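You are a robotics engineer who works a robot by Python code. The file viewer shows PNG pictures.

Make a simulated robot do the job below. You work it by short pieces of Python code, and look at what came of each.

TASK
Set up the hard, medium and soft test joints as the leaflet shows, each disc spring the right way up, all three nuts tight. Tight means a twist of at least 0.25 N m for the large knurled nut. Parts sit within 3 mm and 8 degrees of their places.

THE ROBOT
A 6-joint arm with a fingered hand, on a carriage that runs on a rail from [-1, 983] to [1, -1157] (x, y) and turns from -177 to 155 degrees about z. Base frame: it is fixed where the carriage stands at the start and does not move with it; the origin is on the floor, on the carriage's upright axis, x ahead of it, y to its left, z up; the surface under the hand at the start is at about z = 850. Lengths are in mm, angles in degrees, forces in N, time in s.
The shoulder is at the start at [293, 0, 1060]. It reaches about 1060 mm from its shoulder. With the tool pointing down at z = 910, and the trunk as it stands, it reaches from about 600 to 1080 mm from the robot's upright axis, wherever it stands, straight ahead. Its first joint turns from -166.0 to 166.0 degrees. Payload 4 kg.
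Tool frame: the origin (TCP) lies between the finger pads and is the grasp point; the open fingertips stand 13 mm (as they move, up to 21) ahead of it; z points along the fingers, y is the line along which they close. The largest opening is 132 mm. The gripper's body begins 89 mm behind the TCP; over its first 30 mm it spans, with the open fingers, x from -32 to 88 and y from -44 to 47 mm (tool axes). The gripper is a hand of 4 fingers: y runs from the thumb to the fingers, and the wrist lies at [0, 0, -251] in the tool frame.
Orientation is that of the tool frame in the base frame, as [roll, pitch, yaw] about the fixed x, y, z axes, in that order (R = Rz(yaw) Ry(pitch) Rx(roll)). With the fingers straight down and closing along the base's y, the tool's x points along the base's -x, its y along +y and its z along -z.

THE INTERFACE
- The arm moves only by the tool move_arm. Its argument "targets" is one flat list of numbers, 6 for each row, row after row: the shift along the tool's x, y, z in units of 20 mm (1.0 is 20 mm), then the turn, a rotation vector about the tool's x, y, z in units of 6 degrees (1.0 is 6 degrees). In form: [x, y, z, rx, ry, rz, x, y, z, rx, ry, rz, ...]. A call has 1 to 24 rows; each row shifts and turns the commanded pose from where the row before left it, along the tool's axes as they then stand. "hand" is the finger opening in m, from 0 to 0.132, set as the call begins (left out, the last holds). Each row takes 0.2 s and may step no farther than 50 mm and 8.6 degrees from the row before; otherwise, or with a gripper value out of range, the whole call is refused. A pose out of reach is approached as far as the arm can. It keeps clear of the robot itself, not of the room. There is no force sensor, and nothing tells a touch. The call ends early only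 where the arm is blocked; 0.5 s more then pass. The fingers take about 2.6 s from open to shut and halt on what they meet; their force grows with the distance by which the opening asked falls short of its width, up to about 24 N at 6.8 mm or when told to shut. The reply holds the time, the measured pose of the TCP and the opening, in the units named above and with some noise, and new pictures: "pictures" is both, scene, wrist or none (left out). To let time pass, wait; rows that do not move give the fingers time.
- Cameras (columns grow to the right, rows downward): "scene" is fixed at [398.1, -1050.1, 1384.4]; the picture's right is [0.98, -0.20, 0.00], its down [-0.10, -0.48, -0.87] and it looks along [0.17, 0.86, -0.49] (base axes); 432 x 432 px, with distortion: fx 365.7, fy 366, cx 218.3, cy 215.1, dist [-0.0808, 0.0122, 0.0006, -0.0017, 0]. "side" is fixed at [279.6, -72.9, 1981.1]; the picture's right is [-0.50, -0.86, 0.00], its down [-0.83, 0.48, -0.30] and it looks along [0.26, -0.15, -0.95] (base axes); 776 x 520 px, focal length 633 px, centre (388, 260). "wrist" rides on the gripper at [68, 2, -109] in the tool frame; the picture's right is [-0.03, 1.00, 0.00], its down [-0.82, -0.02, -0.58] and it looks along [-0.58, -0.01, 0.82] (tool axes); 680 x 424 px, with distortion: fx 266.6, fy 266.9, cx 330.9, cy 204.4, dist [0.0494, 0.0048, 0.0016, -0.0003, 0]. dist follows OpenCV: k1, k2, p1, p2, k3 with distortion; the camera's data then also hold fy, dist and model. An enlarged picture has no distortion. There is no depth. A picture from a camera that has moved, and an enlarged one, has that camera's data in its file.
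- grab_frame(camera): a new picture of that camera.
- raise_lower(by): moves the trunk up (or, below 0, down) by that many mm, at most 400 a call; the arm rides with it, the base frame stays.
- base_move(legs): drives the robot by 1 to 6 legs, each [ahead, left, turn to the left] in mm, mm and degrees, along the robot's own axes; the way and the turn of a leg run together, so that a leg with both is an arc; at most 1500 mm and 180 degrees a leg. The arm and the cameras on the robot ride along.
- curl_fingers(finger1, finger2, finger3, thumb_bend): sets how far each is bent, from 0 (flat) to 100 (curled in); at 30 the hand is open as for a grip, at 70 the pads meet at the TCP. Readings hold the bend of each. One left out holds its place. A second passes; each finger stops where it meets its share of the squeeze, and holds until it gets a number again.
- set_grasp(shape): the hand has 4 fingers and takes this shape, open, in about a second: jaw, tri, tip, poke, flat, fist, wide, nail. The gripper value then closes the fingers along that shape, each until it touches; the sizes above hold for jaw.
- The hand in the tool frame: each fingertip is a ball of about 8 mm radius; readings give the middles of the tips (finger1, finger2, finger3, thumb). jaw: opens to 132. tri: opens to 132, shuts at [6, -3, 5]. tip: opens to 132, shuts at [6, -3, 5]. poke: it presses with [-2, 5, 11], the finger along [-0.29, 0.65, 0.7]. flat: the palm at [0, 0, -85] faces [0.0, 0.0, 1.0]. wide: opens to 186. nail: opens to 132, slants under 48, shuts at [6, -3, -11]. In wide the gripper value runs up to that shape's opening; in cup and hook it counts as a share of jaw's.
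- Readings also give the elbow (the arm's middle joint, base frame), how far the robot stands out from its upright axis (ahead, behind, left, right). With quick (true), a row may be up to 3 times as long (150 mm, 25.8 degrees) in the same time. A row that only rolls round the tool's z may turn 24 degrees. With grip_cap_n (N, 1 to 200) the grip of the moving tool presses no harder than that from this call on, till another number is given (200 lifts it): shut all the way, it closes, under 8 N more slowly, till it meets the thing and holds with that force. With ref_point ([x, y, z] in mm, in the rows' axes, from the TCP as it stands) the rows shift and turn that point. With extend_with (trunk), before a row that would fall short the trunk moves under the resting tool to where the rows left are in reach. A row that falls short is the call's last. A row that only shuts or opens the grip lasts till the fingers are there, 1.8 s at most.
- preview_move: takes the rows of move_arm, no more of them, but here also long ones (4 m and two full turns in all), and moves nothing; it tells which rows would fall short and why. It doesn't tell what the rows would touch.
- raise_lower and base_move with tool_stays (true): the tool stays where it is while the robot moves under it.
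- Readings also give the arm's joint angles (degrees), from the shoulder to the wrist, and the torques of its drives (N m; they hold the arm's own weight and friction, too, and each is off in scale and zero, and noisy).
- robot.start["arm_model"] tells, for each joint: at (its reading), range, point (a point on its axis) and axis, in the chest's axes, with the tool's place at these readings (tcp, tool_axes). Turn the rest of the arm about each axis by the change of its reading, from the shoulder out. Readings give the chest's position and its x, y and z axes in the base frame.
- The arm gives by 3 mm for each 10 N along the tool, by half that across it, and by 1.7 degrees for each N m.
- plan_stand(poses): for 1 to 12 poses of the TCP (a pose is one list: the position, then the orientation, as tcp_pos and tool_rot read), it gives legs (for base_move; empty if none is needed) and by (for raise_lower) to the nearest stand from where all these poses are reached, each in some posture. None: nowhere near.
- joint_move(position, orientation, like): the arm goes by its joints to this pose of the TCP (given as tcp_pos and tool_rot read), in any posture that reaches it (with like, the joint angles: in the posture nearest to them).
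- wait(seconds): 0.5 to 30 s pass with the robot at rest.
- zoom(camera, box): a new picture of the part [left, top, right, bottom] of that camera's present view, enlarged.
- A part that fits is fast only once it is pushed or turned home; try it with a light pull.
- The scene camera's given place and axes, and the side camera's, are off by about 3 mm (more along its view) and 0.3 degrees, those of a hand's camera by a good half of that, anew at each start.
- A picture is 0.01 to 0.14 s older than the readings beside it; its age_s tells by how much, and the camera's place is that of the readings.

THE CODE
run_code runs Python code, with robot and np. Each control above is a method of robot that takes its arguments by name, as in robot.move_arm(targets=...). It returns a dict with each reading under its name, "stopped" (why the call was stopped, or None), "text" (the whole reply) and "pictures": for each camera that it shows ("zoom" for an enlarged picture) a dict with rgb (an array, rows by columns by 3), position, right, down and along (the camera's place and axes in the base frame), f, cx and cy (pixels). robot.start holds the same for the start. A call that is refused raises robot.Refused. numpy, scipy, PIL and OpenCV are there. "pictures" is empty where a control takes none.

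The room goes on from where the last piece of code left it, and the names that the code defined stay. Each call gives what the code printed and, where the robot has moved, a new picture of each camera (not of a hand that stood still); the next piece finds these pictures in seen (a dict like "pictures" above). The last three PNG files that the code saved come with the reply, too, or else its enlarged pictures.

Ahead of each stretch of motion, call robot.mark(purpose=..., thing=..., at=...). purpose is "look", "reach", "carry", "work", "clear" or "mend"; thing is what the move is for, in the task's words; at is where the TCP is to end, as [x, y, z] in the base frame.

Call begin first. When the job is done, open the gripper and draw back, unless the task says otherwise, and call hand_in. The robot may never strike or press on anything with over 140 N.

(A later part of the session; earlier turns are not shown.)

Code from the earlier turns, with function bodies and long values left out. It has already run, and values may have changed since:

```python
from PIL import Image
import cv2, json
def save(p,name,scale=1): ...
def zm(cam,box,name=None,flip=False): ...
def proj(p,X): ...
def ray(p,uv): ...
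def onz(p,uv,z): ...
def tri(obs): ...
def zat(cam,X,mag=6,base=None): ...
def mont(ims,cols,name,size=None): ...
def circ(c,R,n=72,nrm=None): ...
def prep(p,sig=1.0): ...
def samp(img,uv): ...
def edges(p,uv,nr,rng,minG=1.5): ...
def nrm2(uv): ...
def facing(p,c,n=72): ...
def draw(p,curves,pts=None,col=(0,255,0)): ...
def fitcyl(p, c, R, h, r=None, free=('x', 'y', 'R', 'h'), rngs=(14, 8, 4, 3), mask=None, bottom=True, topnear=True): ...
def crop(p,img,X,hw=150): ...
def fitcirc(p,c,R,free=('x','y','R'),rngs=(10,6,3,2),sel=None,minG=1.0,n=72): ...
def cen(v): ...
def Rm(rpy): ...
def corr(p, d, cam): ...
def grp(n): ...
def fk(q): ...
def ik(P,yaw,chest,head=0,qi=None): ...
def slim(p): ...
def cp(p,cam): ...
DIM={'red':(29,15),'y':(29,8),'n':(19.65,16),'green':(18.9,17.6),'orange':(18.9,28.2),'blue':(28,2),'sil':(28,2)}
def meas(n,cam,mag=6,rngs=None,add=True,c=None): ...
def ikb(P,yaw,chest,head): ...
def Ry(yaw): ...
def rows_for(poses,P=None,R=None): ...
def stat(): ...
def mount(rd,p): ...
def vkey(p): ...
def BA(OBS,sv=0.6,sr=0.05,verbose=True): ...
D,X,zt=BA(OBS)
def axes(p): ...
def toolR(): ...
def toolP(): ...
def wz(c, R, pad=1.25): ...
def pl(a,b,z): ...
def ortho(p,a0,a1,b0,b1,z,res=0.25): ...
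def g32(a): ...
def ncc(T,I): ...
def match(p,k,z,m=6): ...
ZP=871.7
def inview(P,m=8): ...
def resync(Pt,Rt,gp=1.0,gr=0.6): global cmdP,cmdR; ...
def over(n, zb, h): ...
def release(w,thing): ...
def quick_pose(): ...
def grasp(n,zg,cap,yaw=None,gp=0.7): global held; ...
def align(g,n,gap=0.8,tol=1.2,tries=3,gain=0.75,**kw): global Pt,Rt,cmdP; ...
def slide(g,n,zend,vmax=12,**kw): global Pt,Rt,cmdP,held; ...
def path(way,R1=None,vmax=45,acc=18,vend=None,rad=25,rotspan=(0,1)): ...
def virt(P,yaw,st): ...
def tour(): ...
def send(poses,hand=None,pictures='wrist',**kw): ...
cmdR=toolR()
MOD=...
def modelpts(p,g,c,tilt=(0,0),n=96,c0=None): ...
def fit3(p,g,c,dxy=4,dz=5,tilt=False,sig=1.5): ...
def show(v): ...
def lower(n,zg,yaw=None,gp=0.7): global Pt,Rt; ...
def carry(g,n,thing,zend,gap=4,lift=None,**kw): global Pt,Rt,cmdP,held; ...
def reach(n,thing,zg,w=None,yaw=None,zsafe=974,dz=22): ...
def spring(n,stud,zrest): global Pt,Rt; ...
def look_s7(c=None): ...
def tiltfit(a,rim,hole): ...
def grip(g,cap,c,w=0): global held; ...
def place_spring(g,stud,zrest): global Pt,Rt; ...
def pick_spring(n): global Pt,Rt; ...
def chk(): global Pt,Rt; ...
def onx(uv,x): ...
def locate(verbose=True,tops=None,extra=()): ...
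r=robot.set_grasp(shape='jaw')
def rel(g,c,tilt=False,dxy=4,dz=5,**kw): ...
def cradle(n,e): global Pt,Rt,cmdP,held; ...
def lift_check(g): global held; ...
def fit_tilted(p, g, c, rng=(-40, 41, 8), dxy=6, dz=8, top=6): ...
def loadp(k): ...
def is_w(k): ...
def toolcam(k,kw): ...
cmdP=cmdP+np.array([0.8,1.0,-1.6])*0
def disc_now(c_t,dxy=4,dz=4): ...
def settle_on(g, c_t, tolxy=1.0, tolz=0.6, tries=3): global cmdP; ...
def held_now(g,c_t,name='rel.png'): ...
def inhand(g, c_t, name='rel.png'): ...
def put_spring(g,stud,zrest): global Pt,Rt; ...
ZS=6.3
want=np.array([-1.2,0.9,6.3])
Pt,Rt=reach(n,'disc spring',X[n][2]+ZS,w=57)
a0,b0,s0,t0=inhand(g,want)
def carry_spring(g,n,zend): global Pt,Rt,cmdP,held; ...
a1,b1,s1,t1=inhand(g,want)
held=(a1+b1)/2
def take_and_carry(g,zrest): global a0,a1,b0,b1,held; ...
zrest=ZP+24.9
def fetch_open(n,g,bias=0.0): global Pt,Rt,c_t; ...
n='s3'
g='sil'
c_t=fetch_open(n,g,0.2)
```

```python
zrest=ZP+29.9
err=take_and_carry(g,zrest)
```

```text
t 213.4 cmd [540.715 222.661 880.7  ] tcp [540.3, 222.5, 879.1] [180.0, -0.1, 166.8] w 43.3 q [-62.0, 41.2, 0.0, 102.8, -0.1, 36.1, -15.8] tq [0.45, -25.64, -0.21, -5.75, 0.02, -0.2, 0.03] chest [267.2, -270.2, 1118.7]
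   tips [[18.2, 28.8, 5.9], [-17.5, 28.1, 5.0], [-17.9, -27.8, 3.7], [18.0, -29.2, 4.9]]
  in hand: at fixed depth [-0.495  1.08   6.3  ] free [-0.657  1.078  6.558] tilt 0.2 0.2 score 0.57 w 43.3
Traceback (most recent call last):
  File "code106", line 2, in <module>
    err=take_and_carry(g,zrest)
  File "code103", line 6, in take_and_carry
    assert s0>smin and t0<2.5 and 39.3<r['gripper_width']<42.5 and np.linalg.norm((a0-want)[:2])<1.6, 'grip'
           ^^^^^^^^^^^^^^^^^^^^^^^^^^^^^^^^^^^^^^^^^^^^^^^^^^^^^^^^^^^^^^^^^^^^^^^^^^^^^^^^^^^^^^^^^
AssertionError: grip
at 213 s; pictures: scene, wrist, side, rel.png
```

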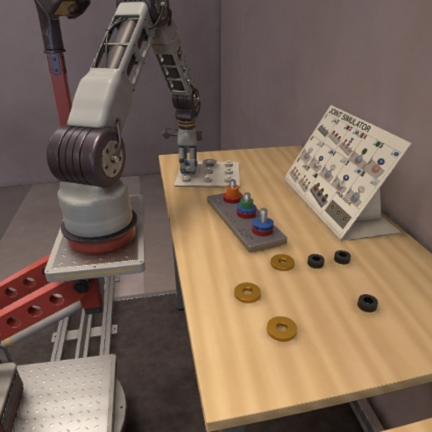

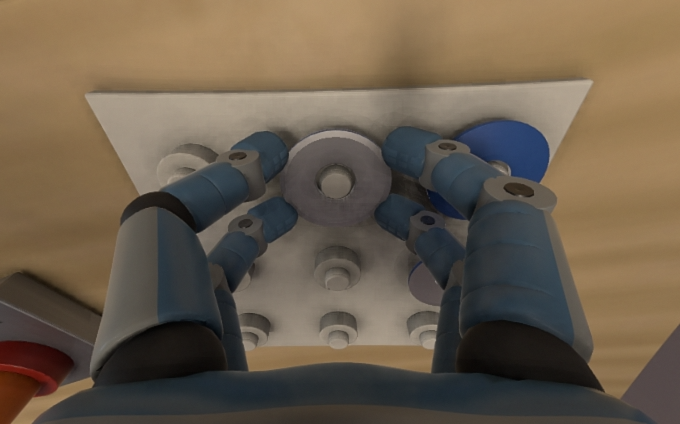

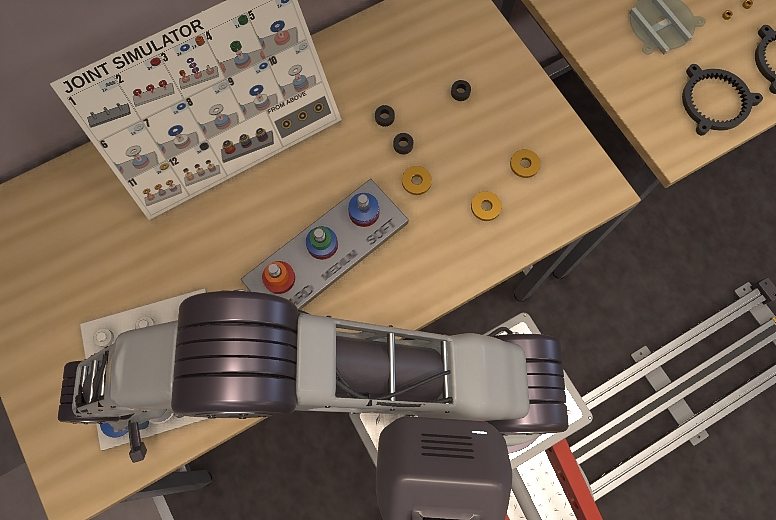

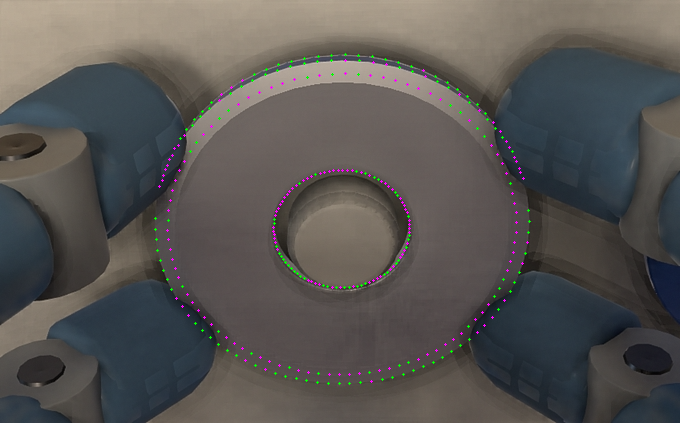

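```python
o=robot.grab_frame(camera='wrist'); print(o.keys()); print(o['text'][:600])
a0,b0,s0,t0=inhand(g,want)
```

```text
dict_keys(['stopped', 'text', 'taken', 'pictures'])
taken
  in hand: at fixed depth [-0.496  1.077  6.3  ] free [-0.65   1.077  6.556] tilt 0.2 0.2 score 0.57 w 43.3
at 213 s; pictures: rel.png
```

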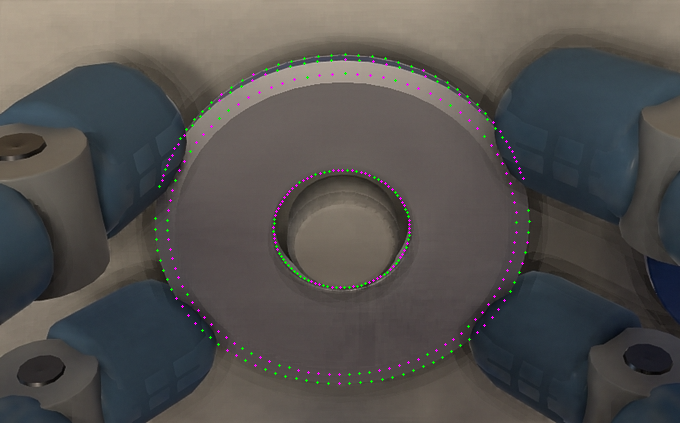

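```python
send([(cmdP.copy(),cmdR)]*2); stat()
a0,b0,s0,t0=inhand(g,want)
```

```text
t 214.0 cmd [540.715 222.661 880.7  ] tcp [540.2, 222.4, 879.1] [-179.9, -0.1, 166.8] w 42.2 q [-62.0, 41.2, 0.0, 102.7, -0.1, 36.1, -15.8] tq [0.49, -25.86, -0.37, -6.25, 0.03, -0.24, 0.03] chest [267.2, -270.2, 1118.7]
   tips [[18.1, 27.8, 4.1], [-17.6, 27.4, 4.9], [-18.5, -27.0, 3.9], [18.0, -29.2, 4.9]]
  in hand: at fixed depth [-0.771  1.031  6.3  ] free [-0.758  1.008  6.322] tilt 1.1 -0.1 score 0.55 w 42.2
at 214 s; pictures: scene, wrist, side, rel.png
```

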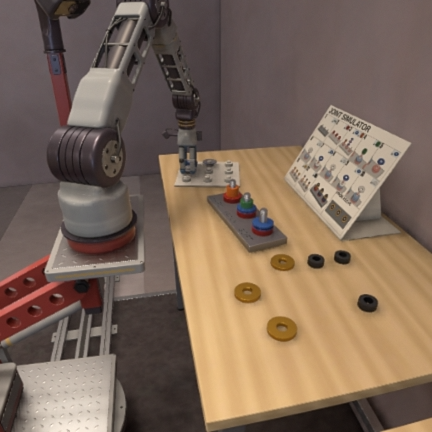

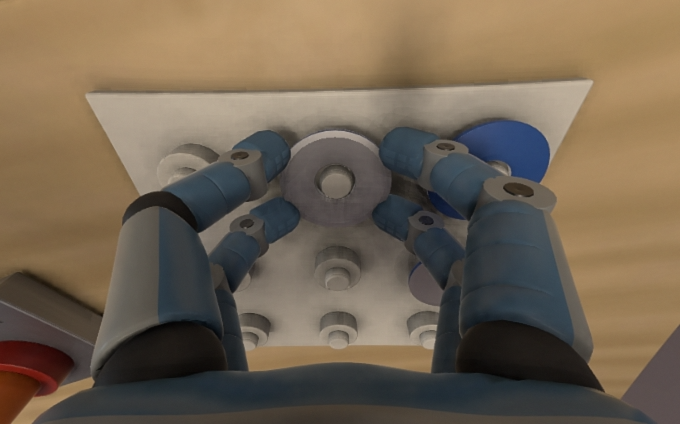

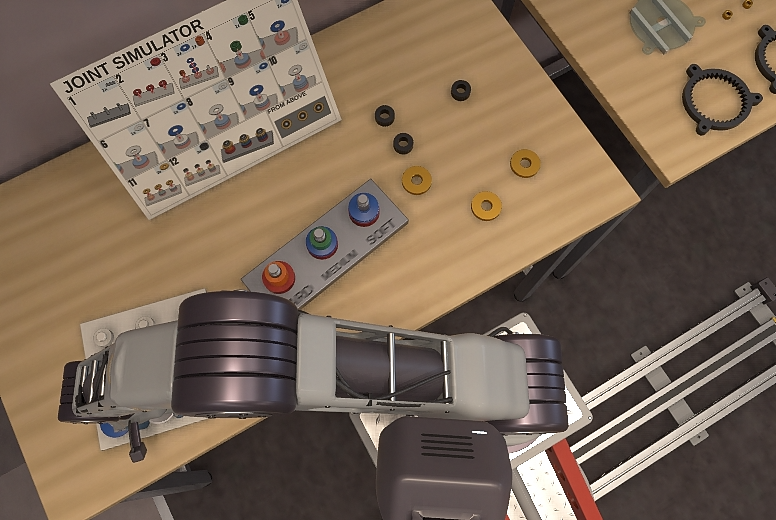

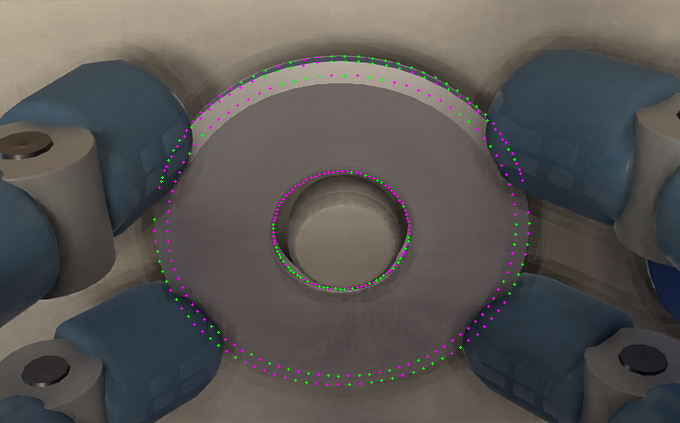

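```python
def lift_and_carry(g,zrest):
    global held,a1,b1
    smin=0.5 if g=='blue' else 0.4
    held=(a0+b0)/2
    robot.mark(purpose='carry',thing='disc spring',at=list(over('soft',zrest,DIM[g][1])))
    send([(cmdP+[0,0,z],cmdR) for z in (1.5,4,7.5,11)])
    a1,b1,s1,t1=inhand(g,want)
    assert s1>smin and t1<2.5 and np.linalg.norm(a1-a0)<1.0 and r['gripper_width']>39.3, 'lift'
    held=(a1+b1)/2
    resync(quick_pose()[0]+[0,0,0.4],toolR(),0.7,0.3)
    return carry_spring(g,'soft',zrest)
def close_on(g):
    global a0,b0
    smin=0.5 if g=='blue' else 0.4
    send([(cmdP.copy(),cmdR)],hand=37,grip_cap_n=7.5); stat()
    a0,b0,s0,t0=inhand(g,want)
    if r['gripper_width']>42.3:
        send([(cmdP.copy(),cmdR)]*2); a0,b0,s0,t0=inhand(g,want)
    assert s0>smin and t0<2.5 and 39.3<r['gripper_width']<42.8 and np.linalg.norm((a0-want)[:2])<1.6, 'grip'
err=lift_and_carry(g,zrest)
```

```text
in hand: at fixed depth [ 2.188 -0.839  6.3  ] free [-0.636 -2.175  8.946] tilt 0.3 -0.4 score 0.37 w 38.8
Traceback (most recent call last):
  File "code109", line 20, in <module>
    err=lift_and_carry(g,zrest)
  File "code109", line 8, in lift_and_carry
    assert s1>smin and t1<2.5 and np.linalg.norm(a1-a0)<1.0 and r['gripper_width']>39.3, 'lift'
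           ^^^^^^^^^^^^^^^^^^^^^^^^^^^^^^^^^^^^^^^^^^^^^^^^^^^^^^^^^^^^^^^^^^^^^^^^^^^^
AssertionError: lift
at 215 s; pictures: scene, wrist, side, rel.png
```

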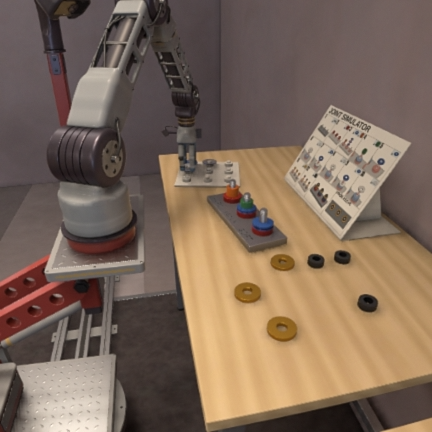

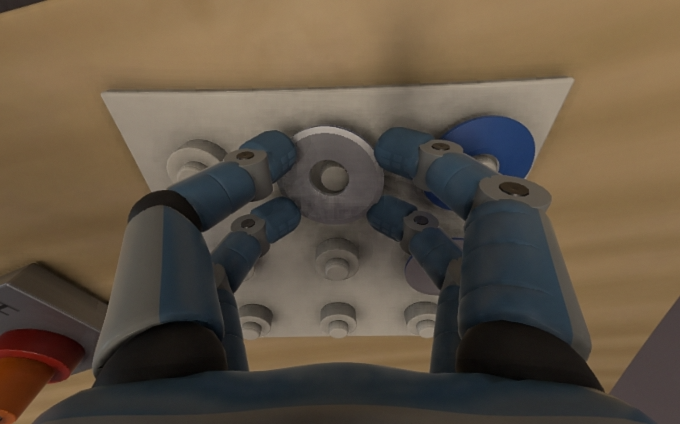

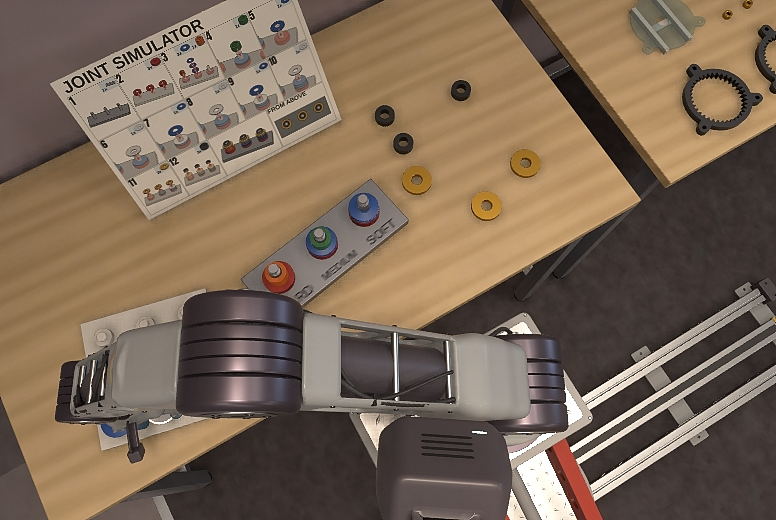

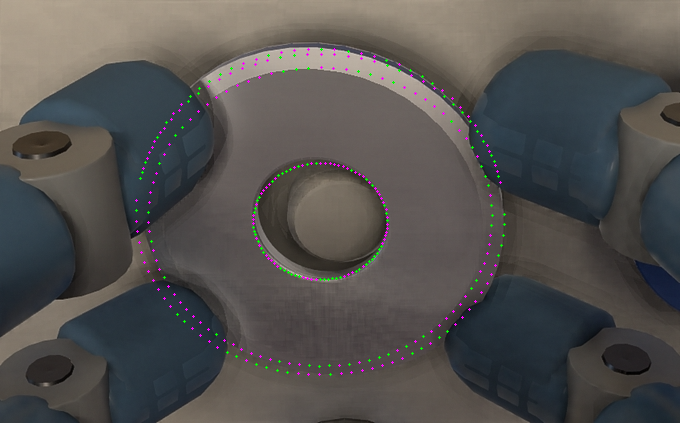

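```python
stat()
c=toolP()+toolR()@np.array([-1,-2,9.]); p=wz(c,28,1.3)
x,s,im=fit_tilted(p,g,c); print('fit',x,s,'tool',toolR().T@(x[:3]-toolP()),'rel peg',x[:3]-X[n])
Image.fromarray(im).save('rel.png'); save(p,'z.png',1.5)
ps=zat('scene',X[n],6); save(ps,'s.png',2)
```

```text
t 215.2 cmd [540.715 222.661 891.7  ] tcp [539.2, 221.9, 889.0] [180.0, -0.1, 166.8] w 38.8 q [-62.1, 40.2, 0.0, 102.9, -0.1, 36.9, -15.7] tq [0.33, -24.97, -0.02, -6.39, 0.06, -0.16, 0.06] chest [267.2, -270.2, 1118.7]
   tips [[18.2, 25.8, 4.4], [-18.5, 24.3, 4.3], [-18.5, -27.0, 3.9], [18.2, -25.3, 4.5]]
fit [541.198 219.735 879.089  11.505  -6.152] 0.5300601238825107 tool [-1.411 -2.814 12.099] rel peg [-0.792 -3.556  4.889]
at 215 s; pictures: rel.png, z.png, s.png
```

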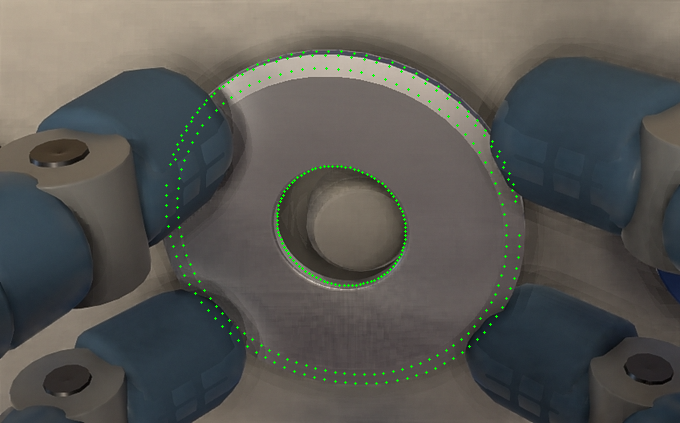

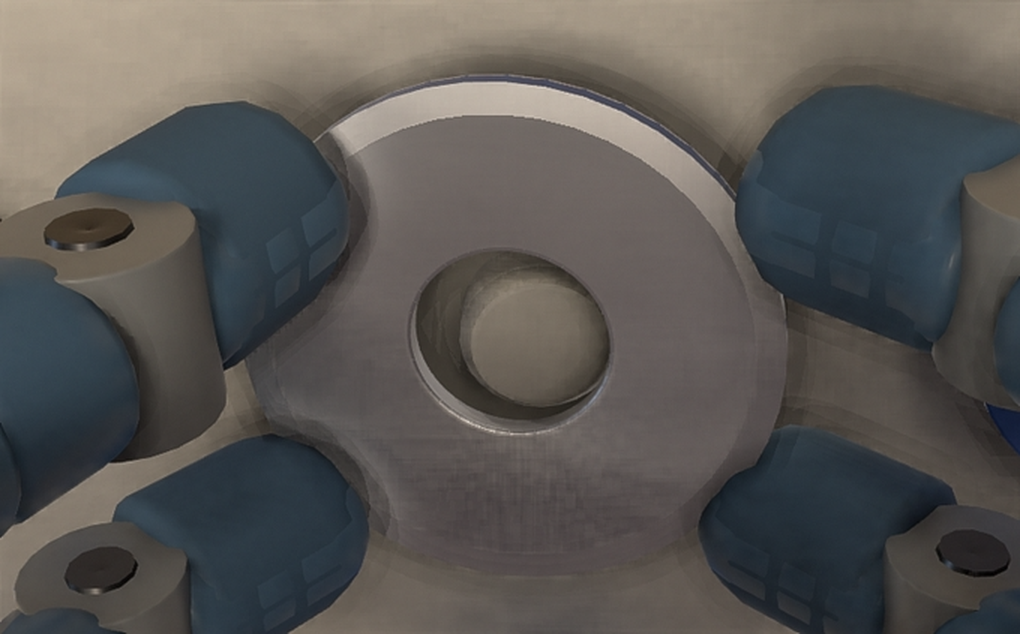

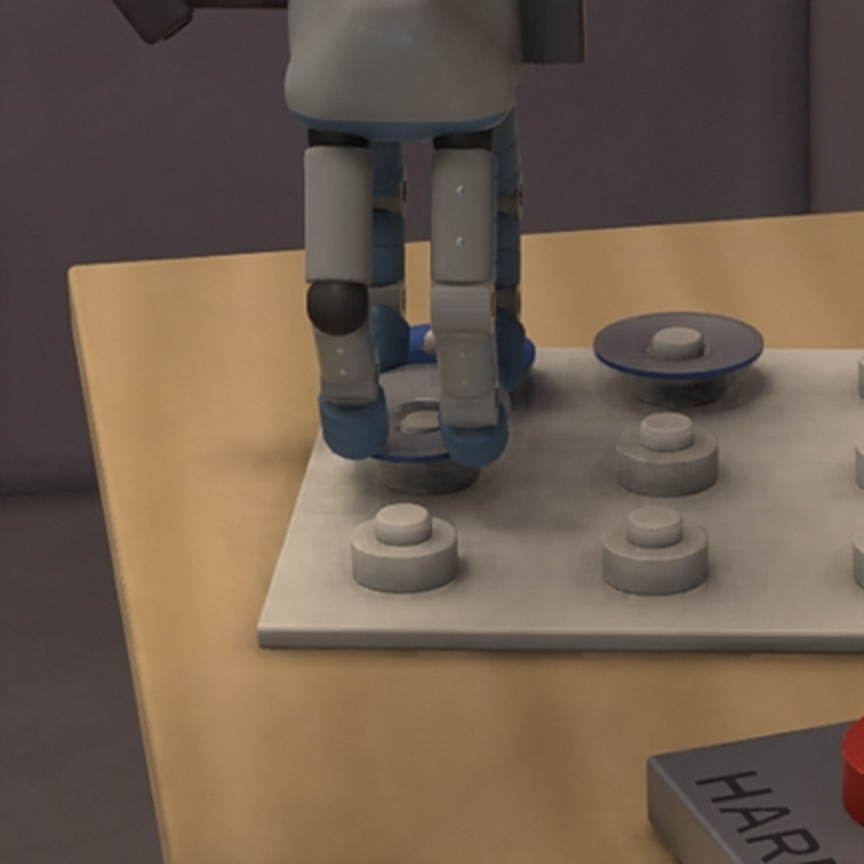

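```python
robot.mark(purpose='mend',thing='disc spring',at=list(cmdP+[0,0,-2]))
send([(cmdP+[0.3,0.6,-2],cmdR)],hand=57); stat()
c=X[n]+toolP()-quick_pose()[0]; p=wz(c,28,1.35)
x,s,im=fit_tilted(p,g,c); print('fit',x,s,'tool',toolR().T@(x[:3]-toolP()),'rel peg',x[:3]-X[n])
Image.fromarray(im).save('rel.png')
ps=zat('scene',X[n],6); save(ps,'s.png',2)
```

```text
t 215.8 cmd [541.015 223.261 889.7  ] tcp [540.1, 222.7, 887.9] [180.0, -0.1, 166.8] w 39.7 q [-62.0, 40.4, 0.0, 102.6, -0.1, 37.0, -15.7] tq [0.19, -26.05, -0.24, -5.88, 0.04, -0.15, 0.01] chest [267.2, -270.2, 1118.7]
   tips [[18.0, 26.1, 4.0], [-17.9, 24.9, 4.5], [-17.8, -27.4, 4.5], [19.4, -25.8, 4.4]]
fit [540.918 219.8   872.48    6.85  -10.343] 0.5742550401440891 tool [-0.767 -2.652 14.834] rel peg [-1.072 -3.491 -1.72 ]
at 216 s; pictures: scene, wrist, side, rel.png, s.png
```

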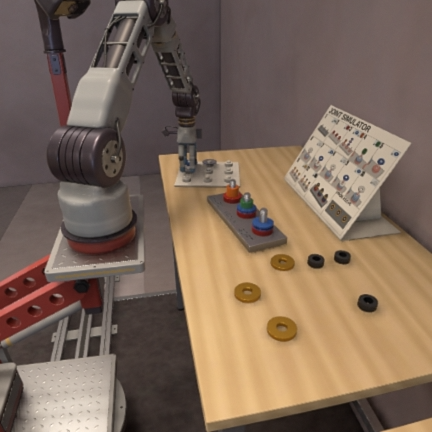

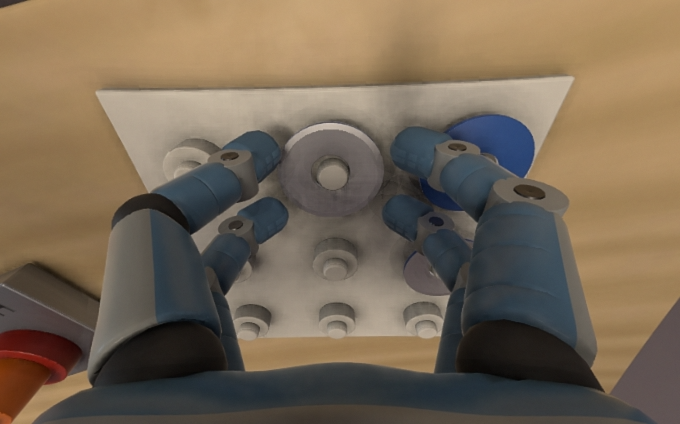

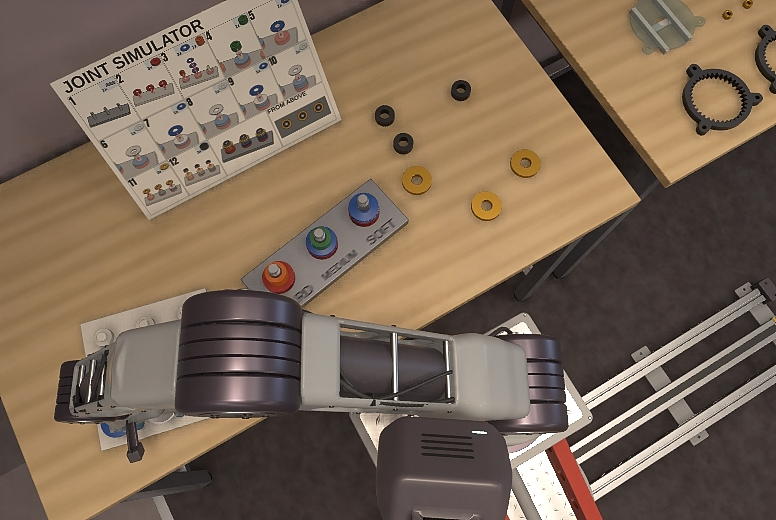

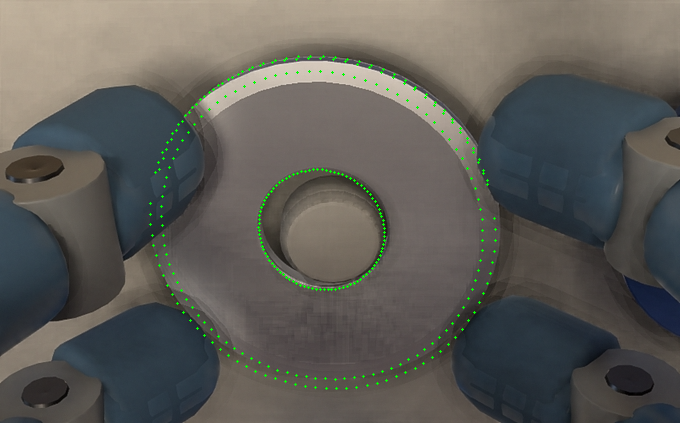

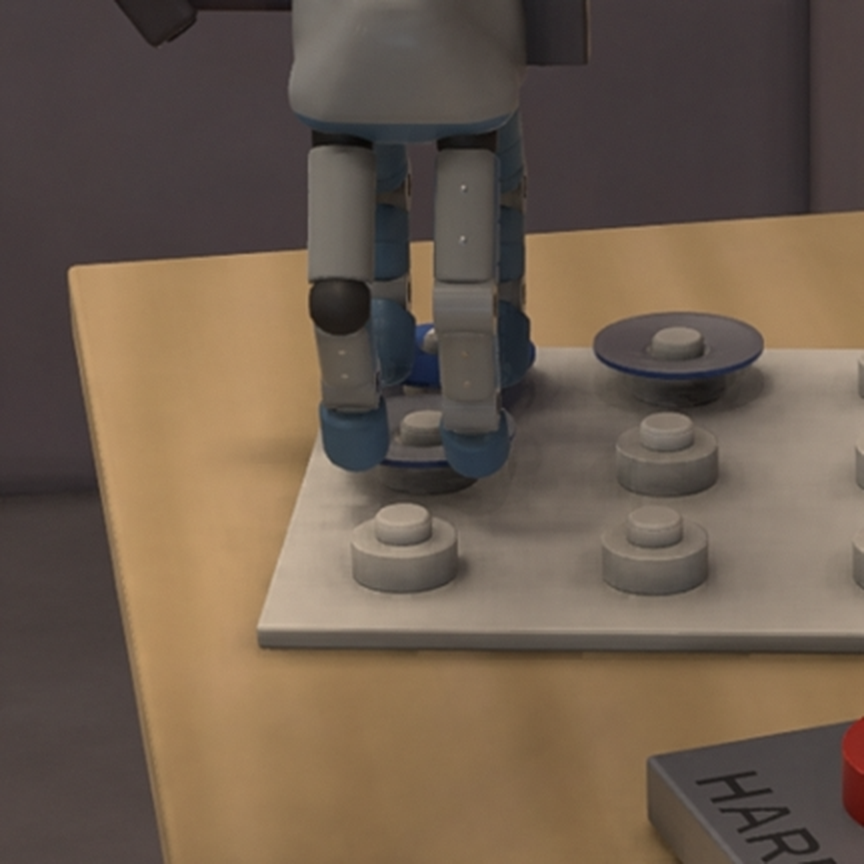

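```python
o=robot.grab_frame(camera='wrist'); curw=o['pictures']['wrist']
c=X[n]+toolP()-quick_pose()[0]+[0,-1.5,0]; p=wz(c,28,1.35)
x,s,im=fit_tilted(p,g,c,rng=(-15,15,4)); print('fit',x,s,'tool',toolR().T@(x[:3]-toolP()),'rel peg',x[:3]-X[n])
v=fit3(p,g,x[:3],2,2,tilt=True); print(show(v), toolR().T@(cen(v)-toolP()))
Image.fromarray(v['img']).save('rel.png')
print(MOD['sil'],MOD['blue'])
```

```text
fit [538.745 222.611 875.347  -0.535  -3.753] 0.6004587975217186 tool [ 1.99  -0.417 12.064] rel peg [-3.245 -0.68   1.147]
{'x': 538.49, 'y': 223.01, 'z': 876.72, 'tx': -0.92, 'ty': 1.41, 'score': 0.54, 'rms': 0.2, 'n': 128.0} [ 2.323 -0.085 10.689]
[(28, 0, 'far', 1), (28, 0, 'near', 1), (28, -2, 'near', 1), (26.1, 0, 'all', 0.5), (10.41, -2.85, 'all', 0.4)] [(28, 0, 'far', 1), (28, 0, 'near', 0.5), (28, -2, 'near', 1), (10.41, 2.85, 'all', 0.6)]
at 216 s; pictures: rel.png
```

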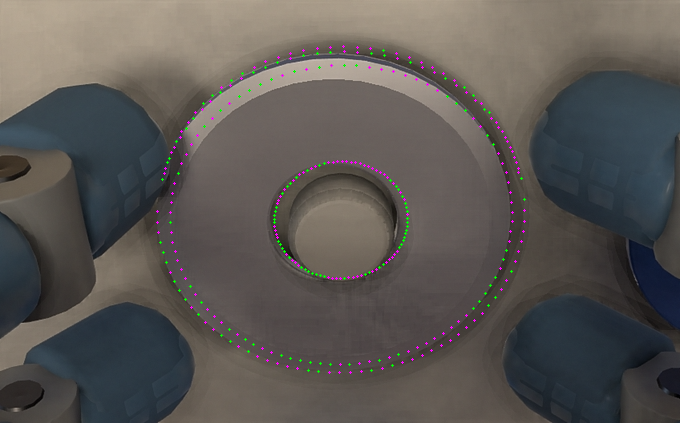

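```python
MOD['sil']=[(28, 0, 'far', 1), (28, 0, 'near', 1), (28, -1.6, 'near', 0.7), (24.8, 0, 'near', 1),(24.8, 0, 'far', 0.3), (10.41, -3.7, 'all', 0.5)]
c=toolP()+toolR()@np.array([0,-1.2,13.3]); p=wz(c,28,1.3)
x,s,im=fit_tilted(p,g,c,rng=(-12,12,4),dxy=4,dz=4); print('fit',x,s,'tool',toolR().T@(x[:3]-toolP()))
v=fit3(p,g,c,3,3,tilt=False); print(show(v), toolR().T@(cen(v)-toolP()))
v2=fit3(p,g,cen(v),1,1,tilt=True); print(show(v2), toolR().T@(cen(v2)-toolP()))
Image.fromarray(cv2.resize(v['img'],None,fx=1.6,fy=1.6)).save('rel.png')
a=np.asarray(p['rgb']).astype(float); a=np.clip((a-50)*2.6,0,255).astype(np.uint8); Image.fromarray(cv2.resize(a,None,fx=1.6,fy=1.6,interpolation=cv2.INTER_CUBIC)).save('z.png')
```

```text
fit [540.656 221.133 872.333   0.095   0.005] 0.6914685797534252 tool [-0.202 -1.42  15.082]
{'x': 540.66, 'y': 221.12, 'z': 872.21, 'tx': -0.0, 'ty': 0.0, 'score': 0.68, 'rms': 0.17, 'n': 185.0} [-0.215 -1.433 15.203]
{'x': 540.7, 'y': 221.18, 'z': 872.1, 'tx': -0.46, 'ty': -0.13, 'score': 0.68, 'rms': 0.24, 'n': 179.0} [-0.233 -1.369 15.316]
at 216 s; pictures: rel.png, z.png
```

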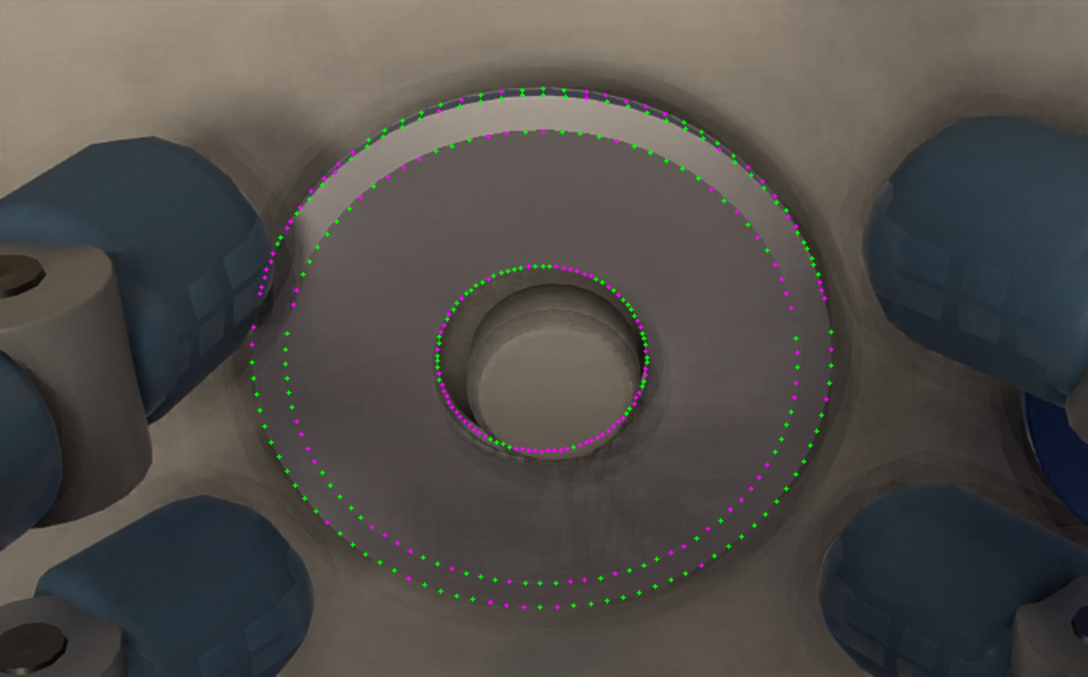

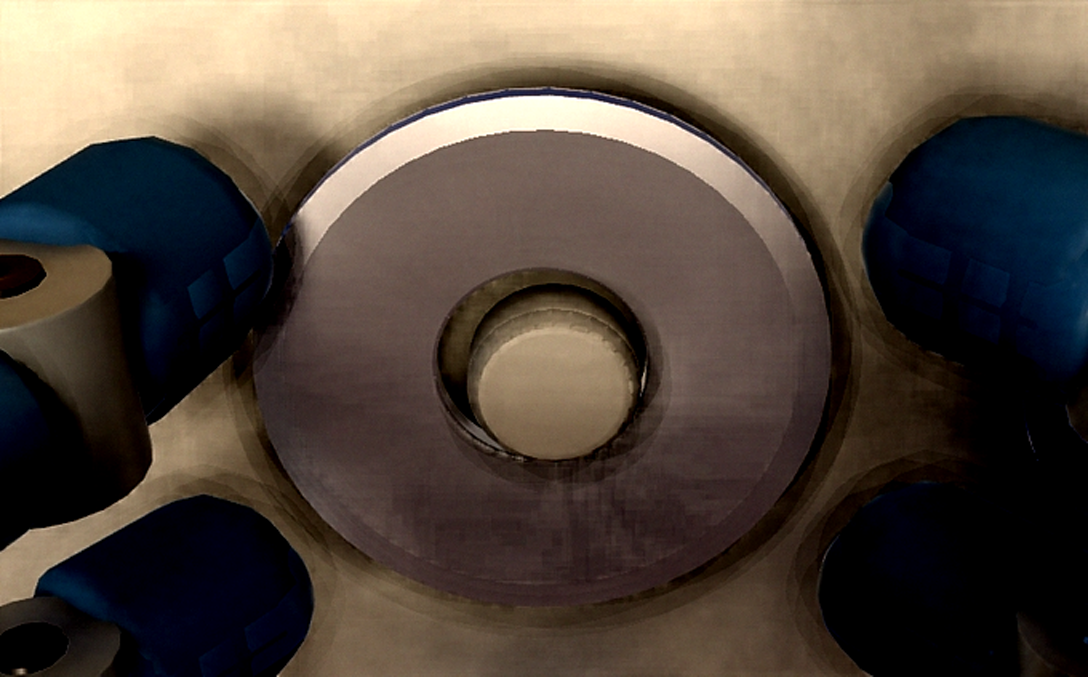

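```python
want=np.array([-1.3,0.9,5.7]); ZS=5.7
c_now=toolR().T@(cen(v)-toolP()); mv=toolR()@(c_now-want); print(mv)
robot.mark(purpose='reach',thing='disc spring',at=list(cmdP+mv))
send([(cmdP+mv*np.array([0.85,0.85,0.3]),cmdR),(cmdP+mv*np.array([0.85,0.85,0.7]),cmdR),(cmdP+mv*np.array([0.85,0.85,0.95]),cmdR)])
c_t=settle_on(g,want,tolxy=0.9,tolz=0.45)
```

```text
[-1.574 -2.034 -9.504]
  part in hand [-0.875 -0.005  4.915] 0.67
  part in hand [-2.076  1.13   6.28 ] 0.67
  part in hand [-2.05   1.044  6.139] 0.66
at 218 s; pictures: scene, wrist, side, rel.png
```

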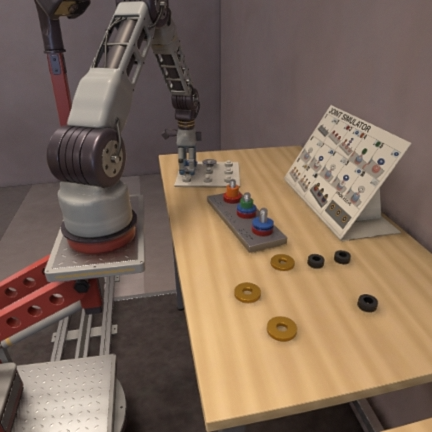

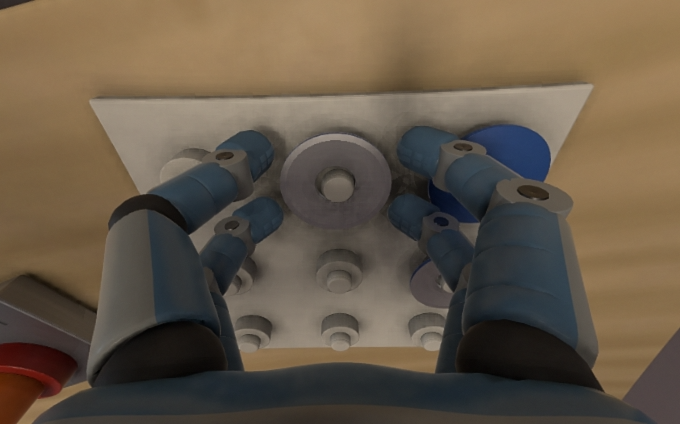

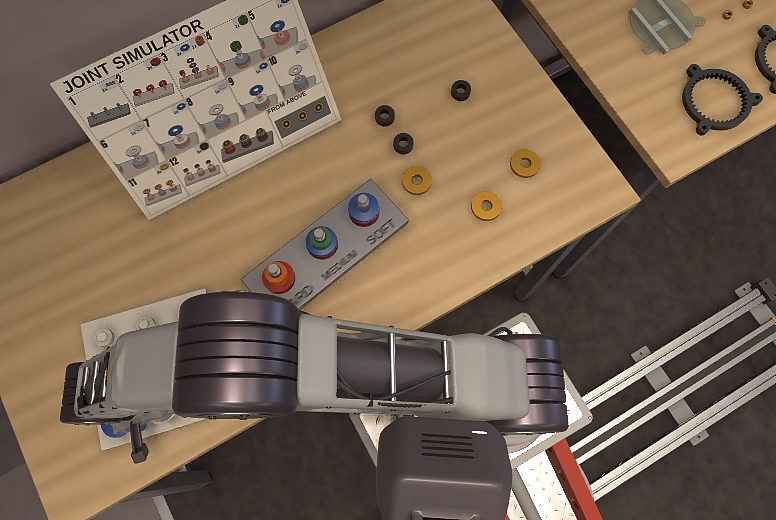

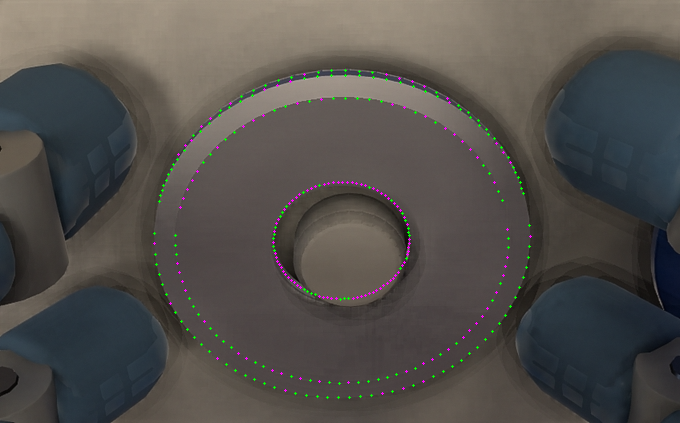

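```python
new=MOD['sil']; old=[(28, 0, 'far', 1), (28, 0, 'near', 1), (28, -2, 'near', 1), (26.1, 0, 'all', 0.5), (10.41, -2.85, 'all', 0.4)]
c=toolP()+toolR()@c_t
for k in range(2):
  p=wz(c,28,1.25)
  for nm,m in (('old',old),('new',new),('outer',[(28,0,'all',1)]),('outer+inner',[(28,0,'all',1),(24.8,0,'all',1)])):
    MOD['sil']=m; v=fit3(p,g,c,1,1); print(nm,toolR().T@(cen(v)-toolP()),round(v['score'],2),round(v['rms'],2))
MOD['sil']=new
```

```text
old [-2.045  1.059  6.137] 0.58 0.16
new [-2.055  1.045  6.137] 0.66 0.16
outer [-2.072  1.039  6.154] 0.75 0.09
outer+inner [-1.799  1.04   5.881] 0.58 0.34
old [-2.054  1.054  6.148] 0.58 0.15
new [-2.05   1.038  6.136] 0.66 0.18
outer [-2.075  1.042  6.167] 0.75 0.08
outer+inner [-1.782  1.026  5.856] 0.58 0.31
at 218 s; pictures: 720_zoom.png, 721_zoom.png
```

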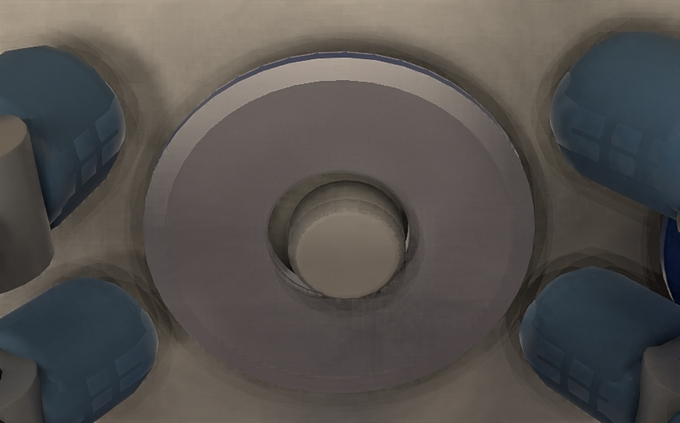

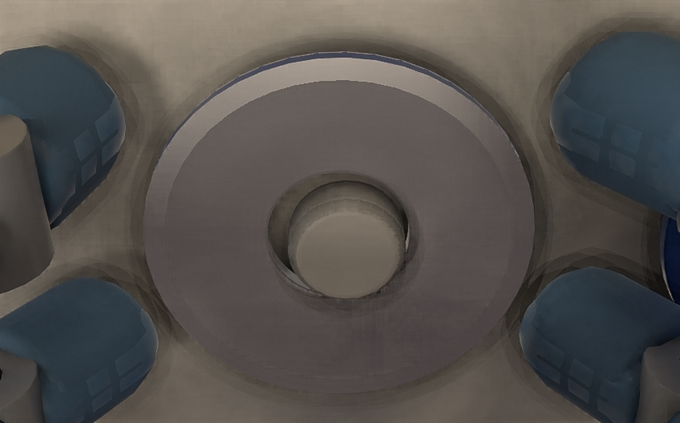

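```python
mv=toolR()@np.array([-0.4,0.1,0.45])
send([(cmdP+mv,cmdR)]+[(cmdP+mv,cmdR)]*3,hand=37,grip_cap_n=7.5); stat()
a0,b0,s0,t0=inhand(g,want)
```

```text
t 219.8 cmd [540.232 220.987 880.387] tcp [539.3, 221.5, 879.2] [180.0, -0.1, 166.8] w 41.1 q [-62.0, 41.1, 0.0, 103.2, -0.1, 35.8, -15.7] tq [0.61, -26.03, -0.34, -6.01, 0.05, -0.14, 0.02] chest [267.2, -270.2, 1118.7]
   tips [[18.3, 27.5, 4.6], [-18.1, 28.1, 4.9], [-18.3, -27.5, 4.0], [19.1, -27.8, 5.1]]
  in hand: at fixed depth [-1.45   0.996  5.7  ] free [-1.164  1.     5.233] tilt 0.0 -0.0 score 0.6 w 41.1
at 220 s; pictures: scene, wrist, side, rel.png
```

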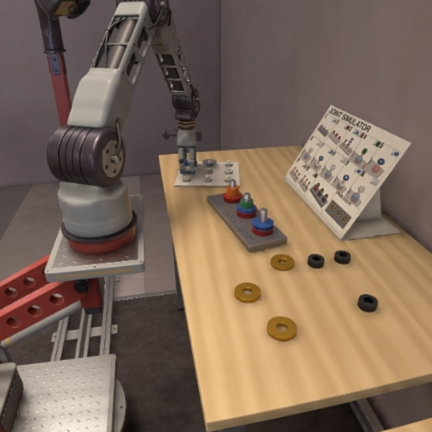

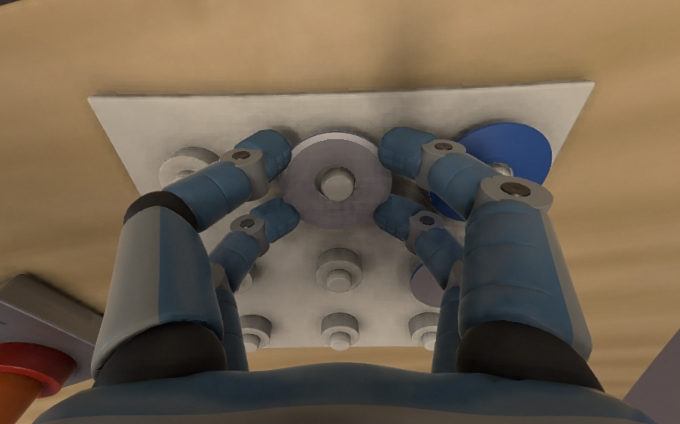

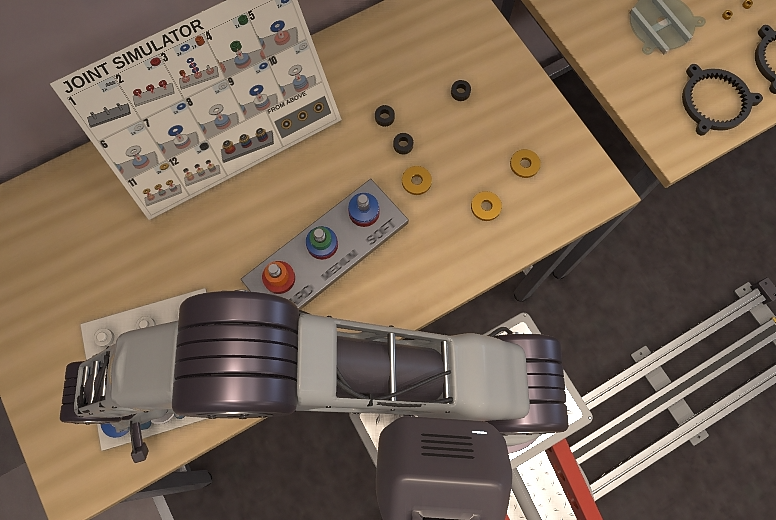

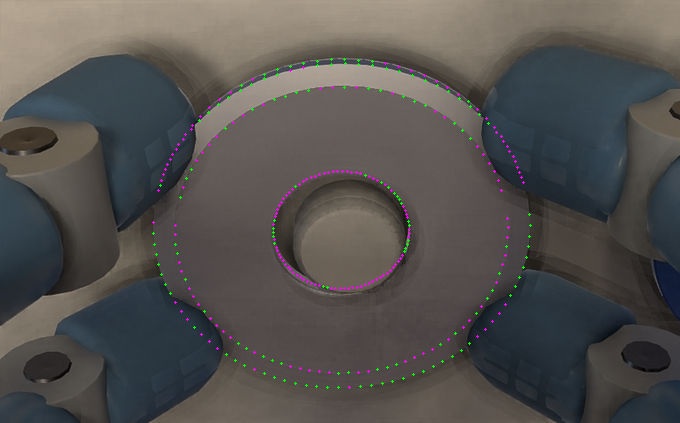

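```python
def lift_and_carry(g,zrest,side=(0,0)):
    global held,a1,b1
    smin=0.5 if g=='blue' else 0.45
    held=(a0+b0)/2
    robot.mark(purpose='carry',thing='disc spring',at=list(over('soft',zrest,DIM[g][1])))
    sh=cmdR@np.r_[side,0]
    send([(cmdP+sh+[0,0,z],cmdR) for z in (1.0,3.5,7,11)])
    a1,b1,s1,t1=inhand(g,want)
    assert s1>smin and t1<2.5 and np.linalg.norm(a1-a0)<1.0 and r['gripper_width']>39.3, 'lift'
    held=(a1+b1)/2
    resync(quick_pose()[0]+[0,0,0.4],toolR(),0.7,0.3)
    return carry_spring(g,'soft',zrest)
err=lift_and_carry(g,zrest,side=(-0.3,1.0))
```

```text
in hand: at fixed depth [-1.337  1.017  5.7  ] free [-0.827  1.015  4.864] tilt 0.1 -0.0 score 0.59 w 41.1
t 225.6 cmd [ 678.008 -255.262  950.101] tcp [679.9, -254.5, 949.8] [180.0, -0.1, 166.8] w 41.2 q [-3.1, 20.3, 0.0, 128.8, -0.1, 30.9, -74.6] tq [0.38, -17.95, -0.16, -5.53, -0.03, -0.08, 0.03] chest [267.2, -270.2, 1118.7]
   tips [[18.3, 27.5, 4.6], [-18.5, 26.9, 4.8], [-18.3, -27.5, 4.0], [19.1, -27.8, 5.1]]
  in hand: at fixed depth [-1.259  1.019  5.282] free [-1.049  1.018  4.939] tilt -0.1 -0.2 score 0.63 w 41.2
locate ['t0', 't1', 'med'] shift [-0.135 -0.459  0.084] sd [0.187 0.216 0.182] res 0.5
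off cmd [2.295 0.266 0.169] underside - stud top [2.379 0.245 3.342]
at 226 s; pictures: scene, wrist, side, rel.png
```

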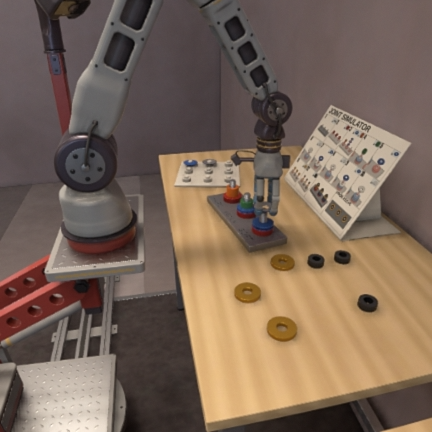

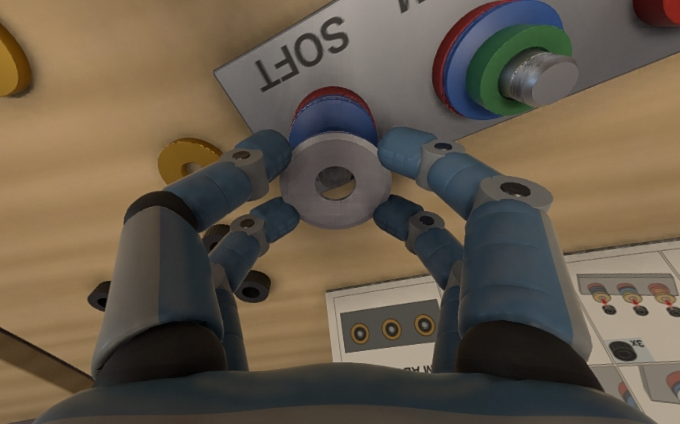

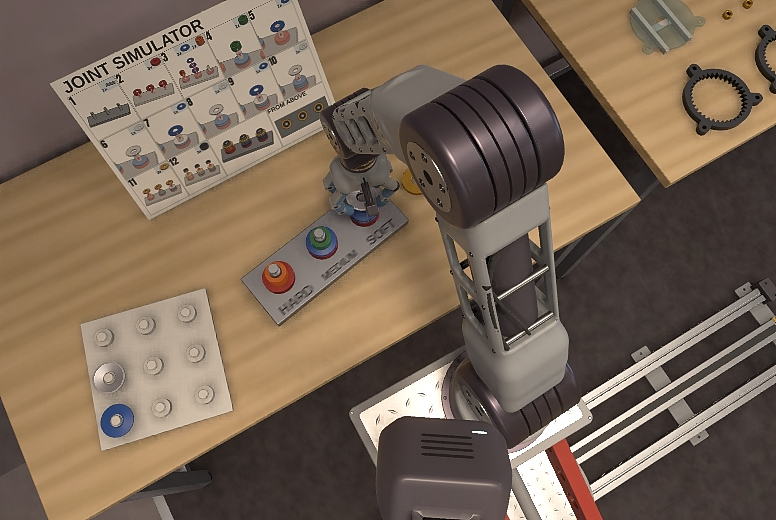

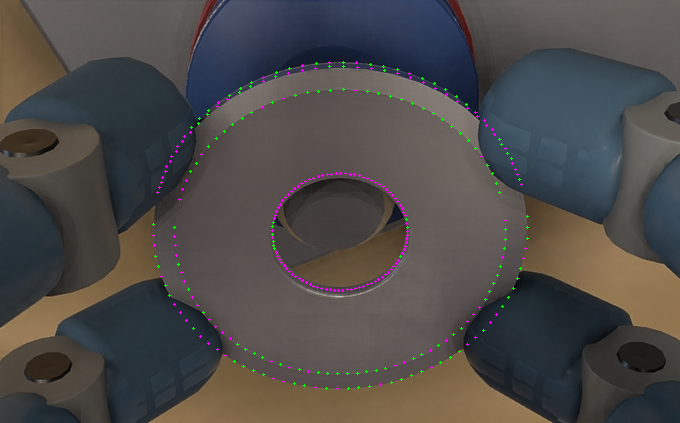

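```python
put_spring(g,'soft',zrest)
```

```text
locate ['t0', 't1', 'med'] shift [-0.942 -0.899 -0.032] sd [0.18 0.21 0.18] res 0.3
  moved [-1.903 -0.196 -1.873] -> underside - stud top [ 0.437 -0.527  1.611] [180.0, -0.1, 166.8]
t 228.2 cmd [ 677.938 -255.248  914.06 ] tcp [677.7, -253.5, 911.8] [180.0, -0.1, 166.8] w 40.9 q [-3.1, 24.8, 0.0, 130.1, -0.1, 25.0, -74.6] tq [0.73, -18.3, 0.18, -4.54, 0.18, -0.32, 0.0] chest [267.2, -270.2, 1118.7]
   tips [[18.1, 27.4, 4.3], [-18.5, 26.9, 4.8], [-18.4, -27.6, 4.5], [18.4, -27.5, 5.3]]
locate ['t0', 't1'] shift [ 0.467 -0.166  0.072] sd [0.188 0.205 0.531] res 0.4
held [-1.443  0.994  5.484] slip [-0.289 -0.024  0.373] underside - aim [ 0.473  0.328 -1.677]
lying at [-0.029  0.215 34.661] {'x': 678.78, 'y': -254.12, 'z': 906.28, 'tx': 0.0, 'ty': -0.0, 'score': 0.63, 'rms': 0.24, 'n': 157.0}
at 230 s; pictures: scene, wrist, side, rel.png
```

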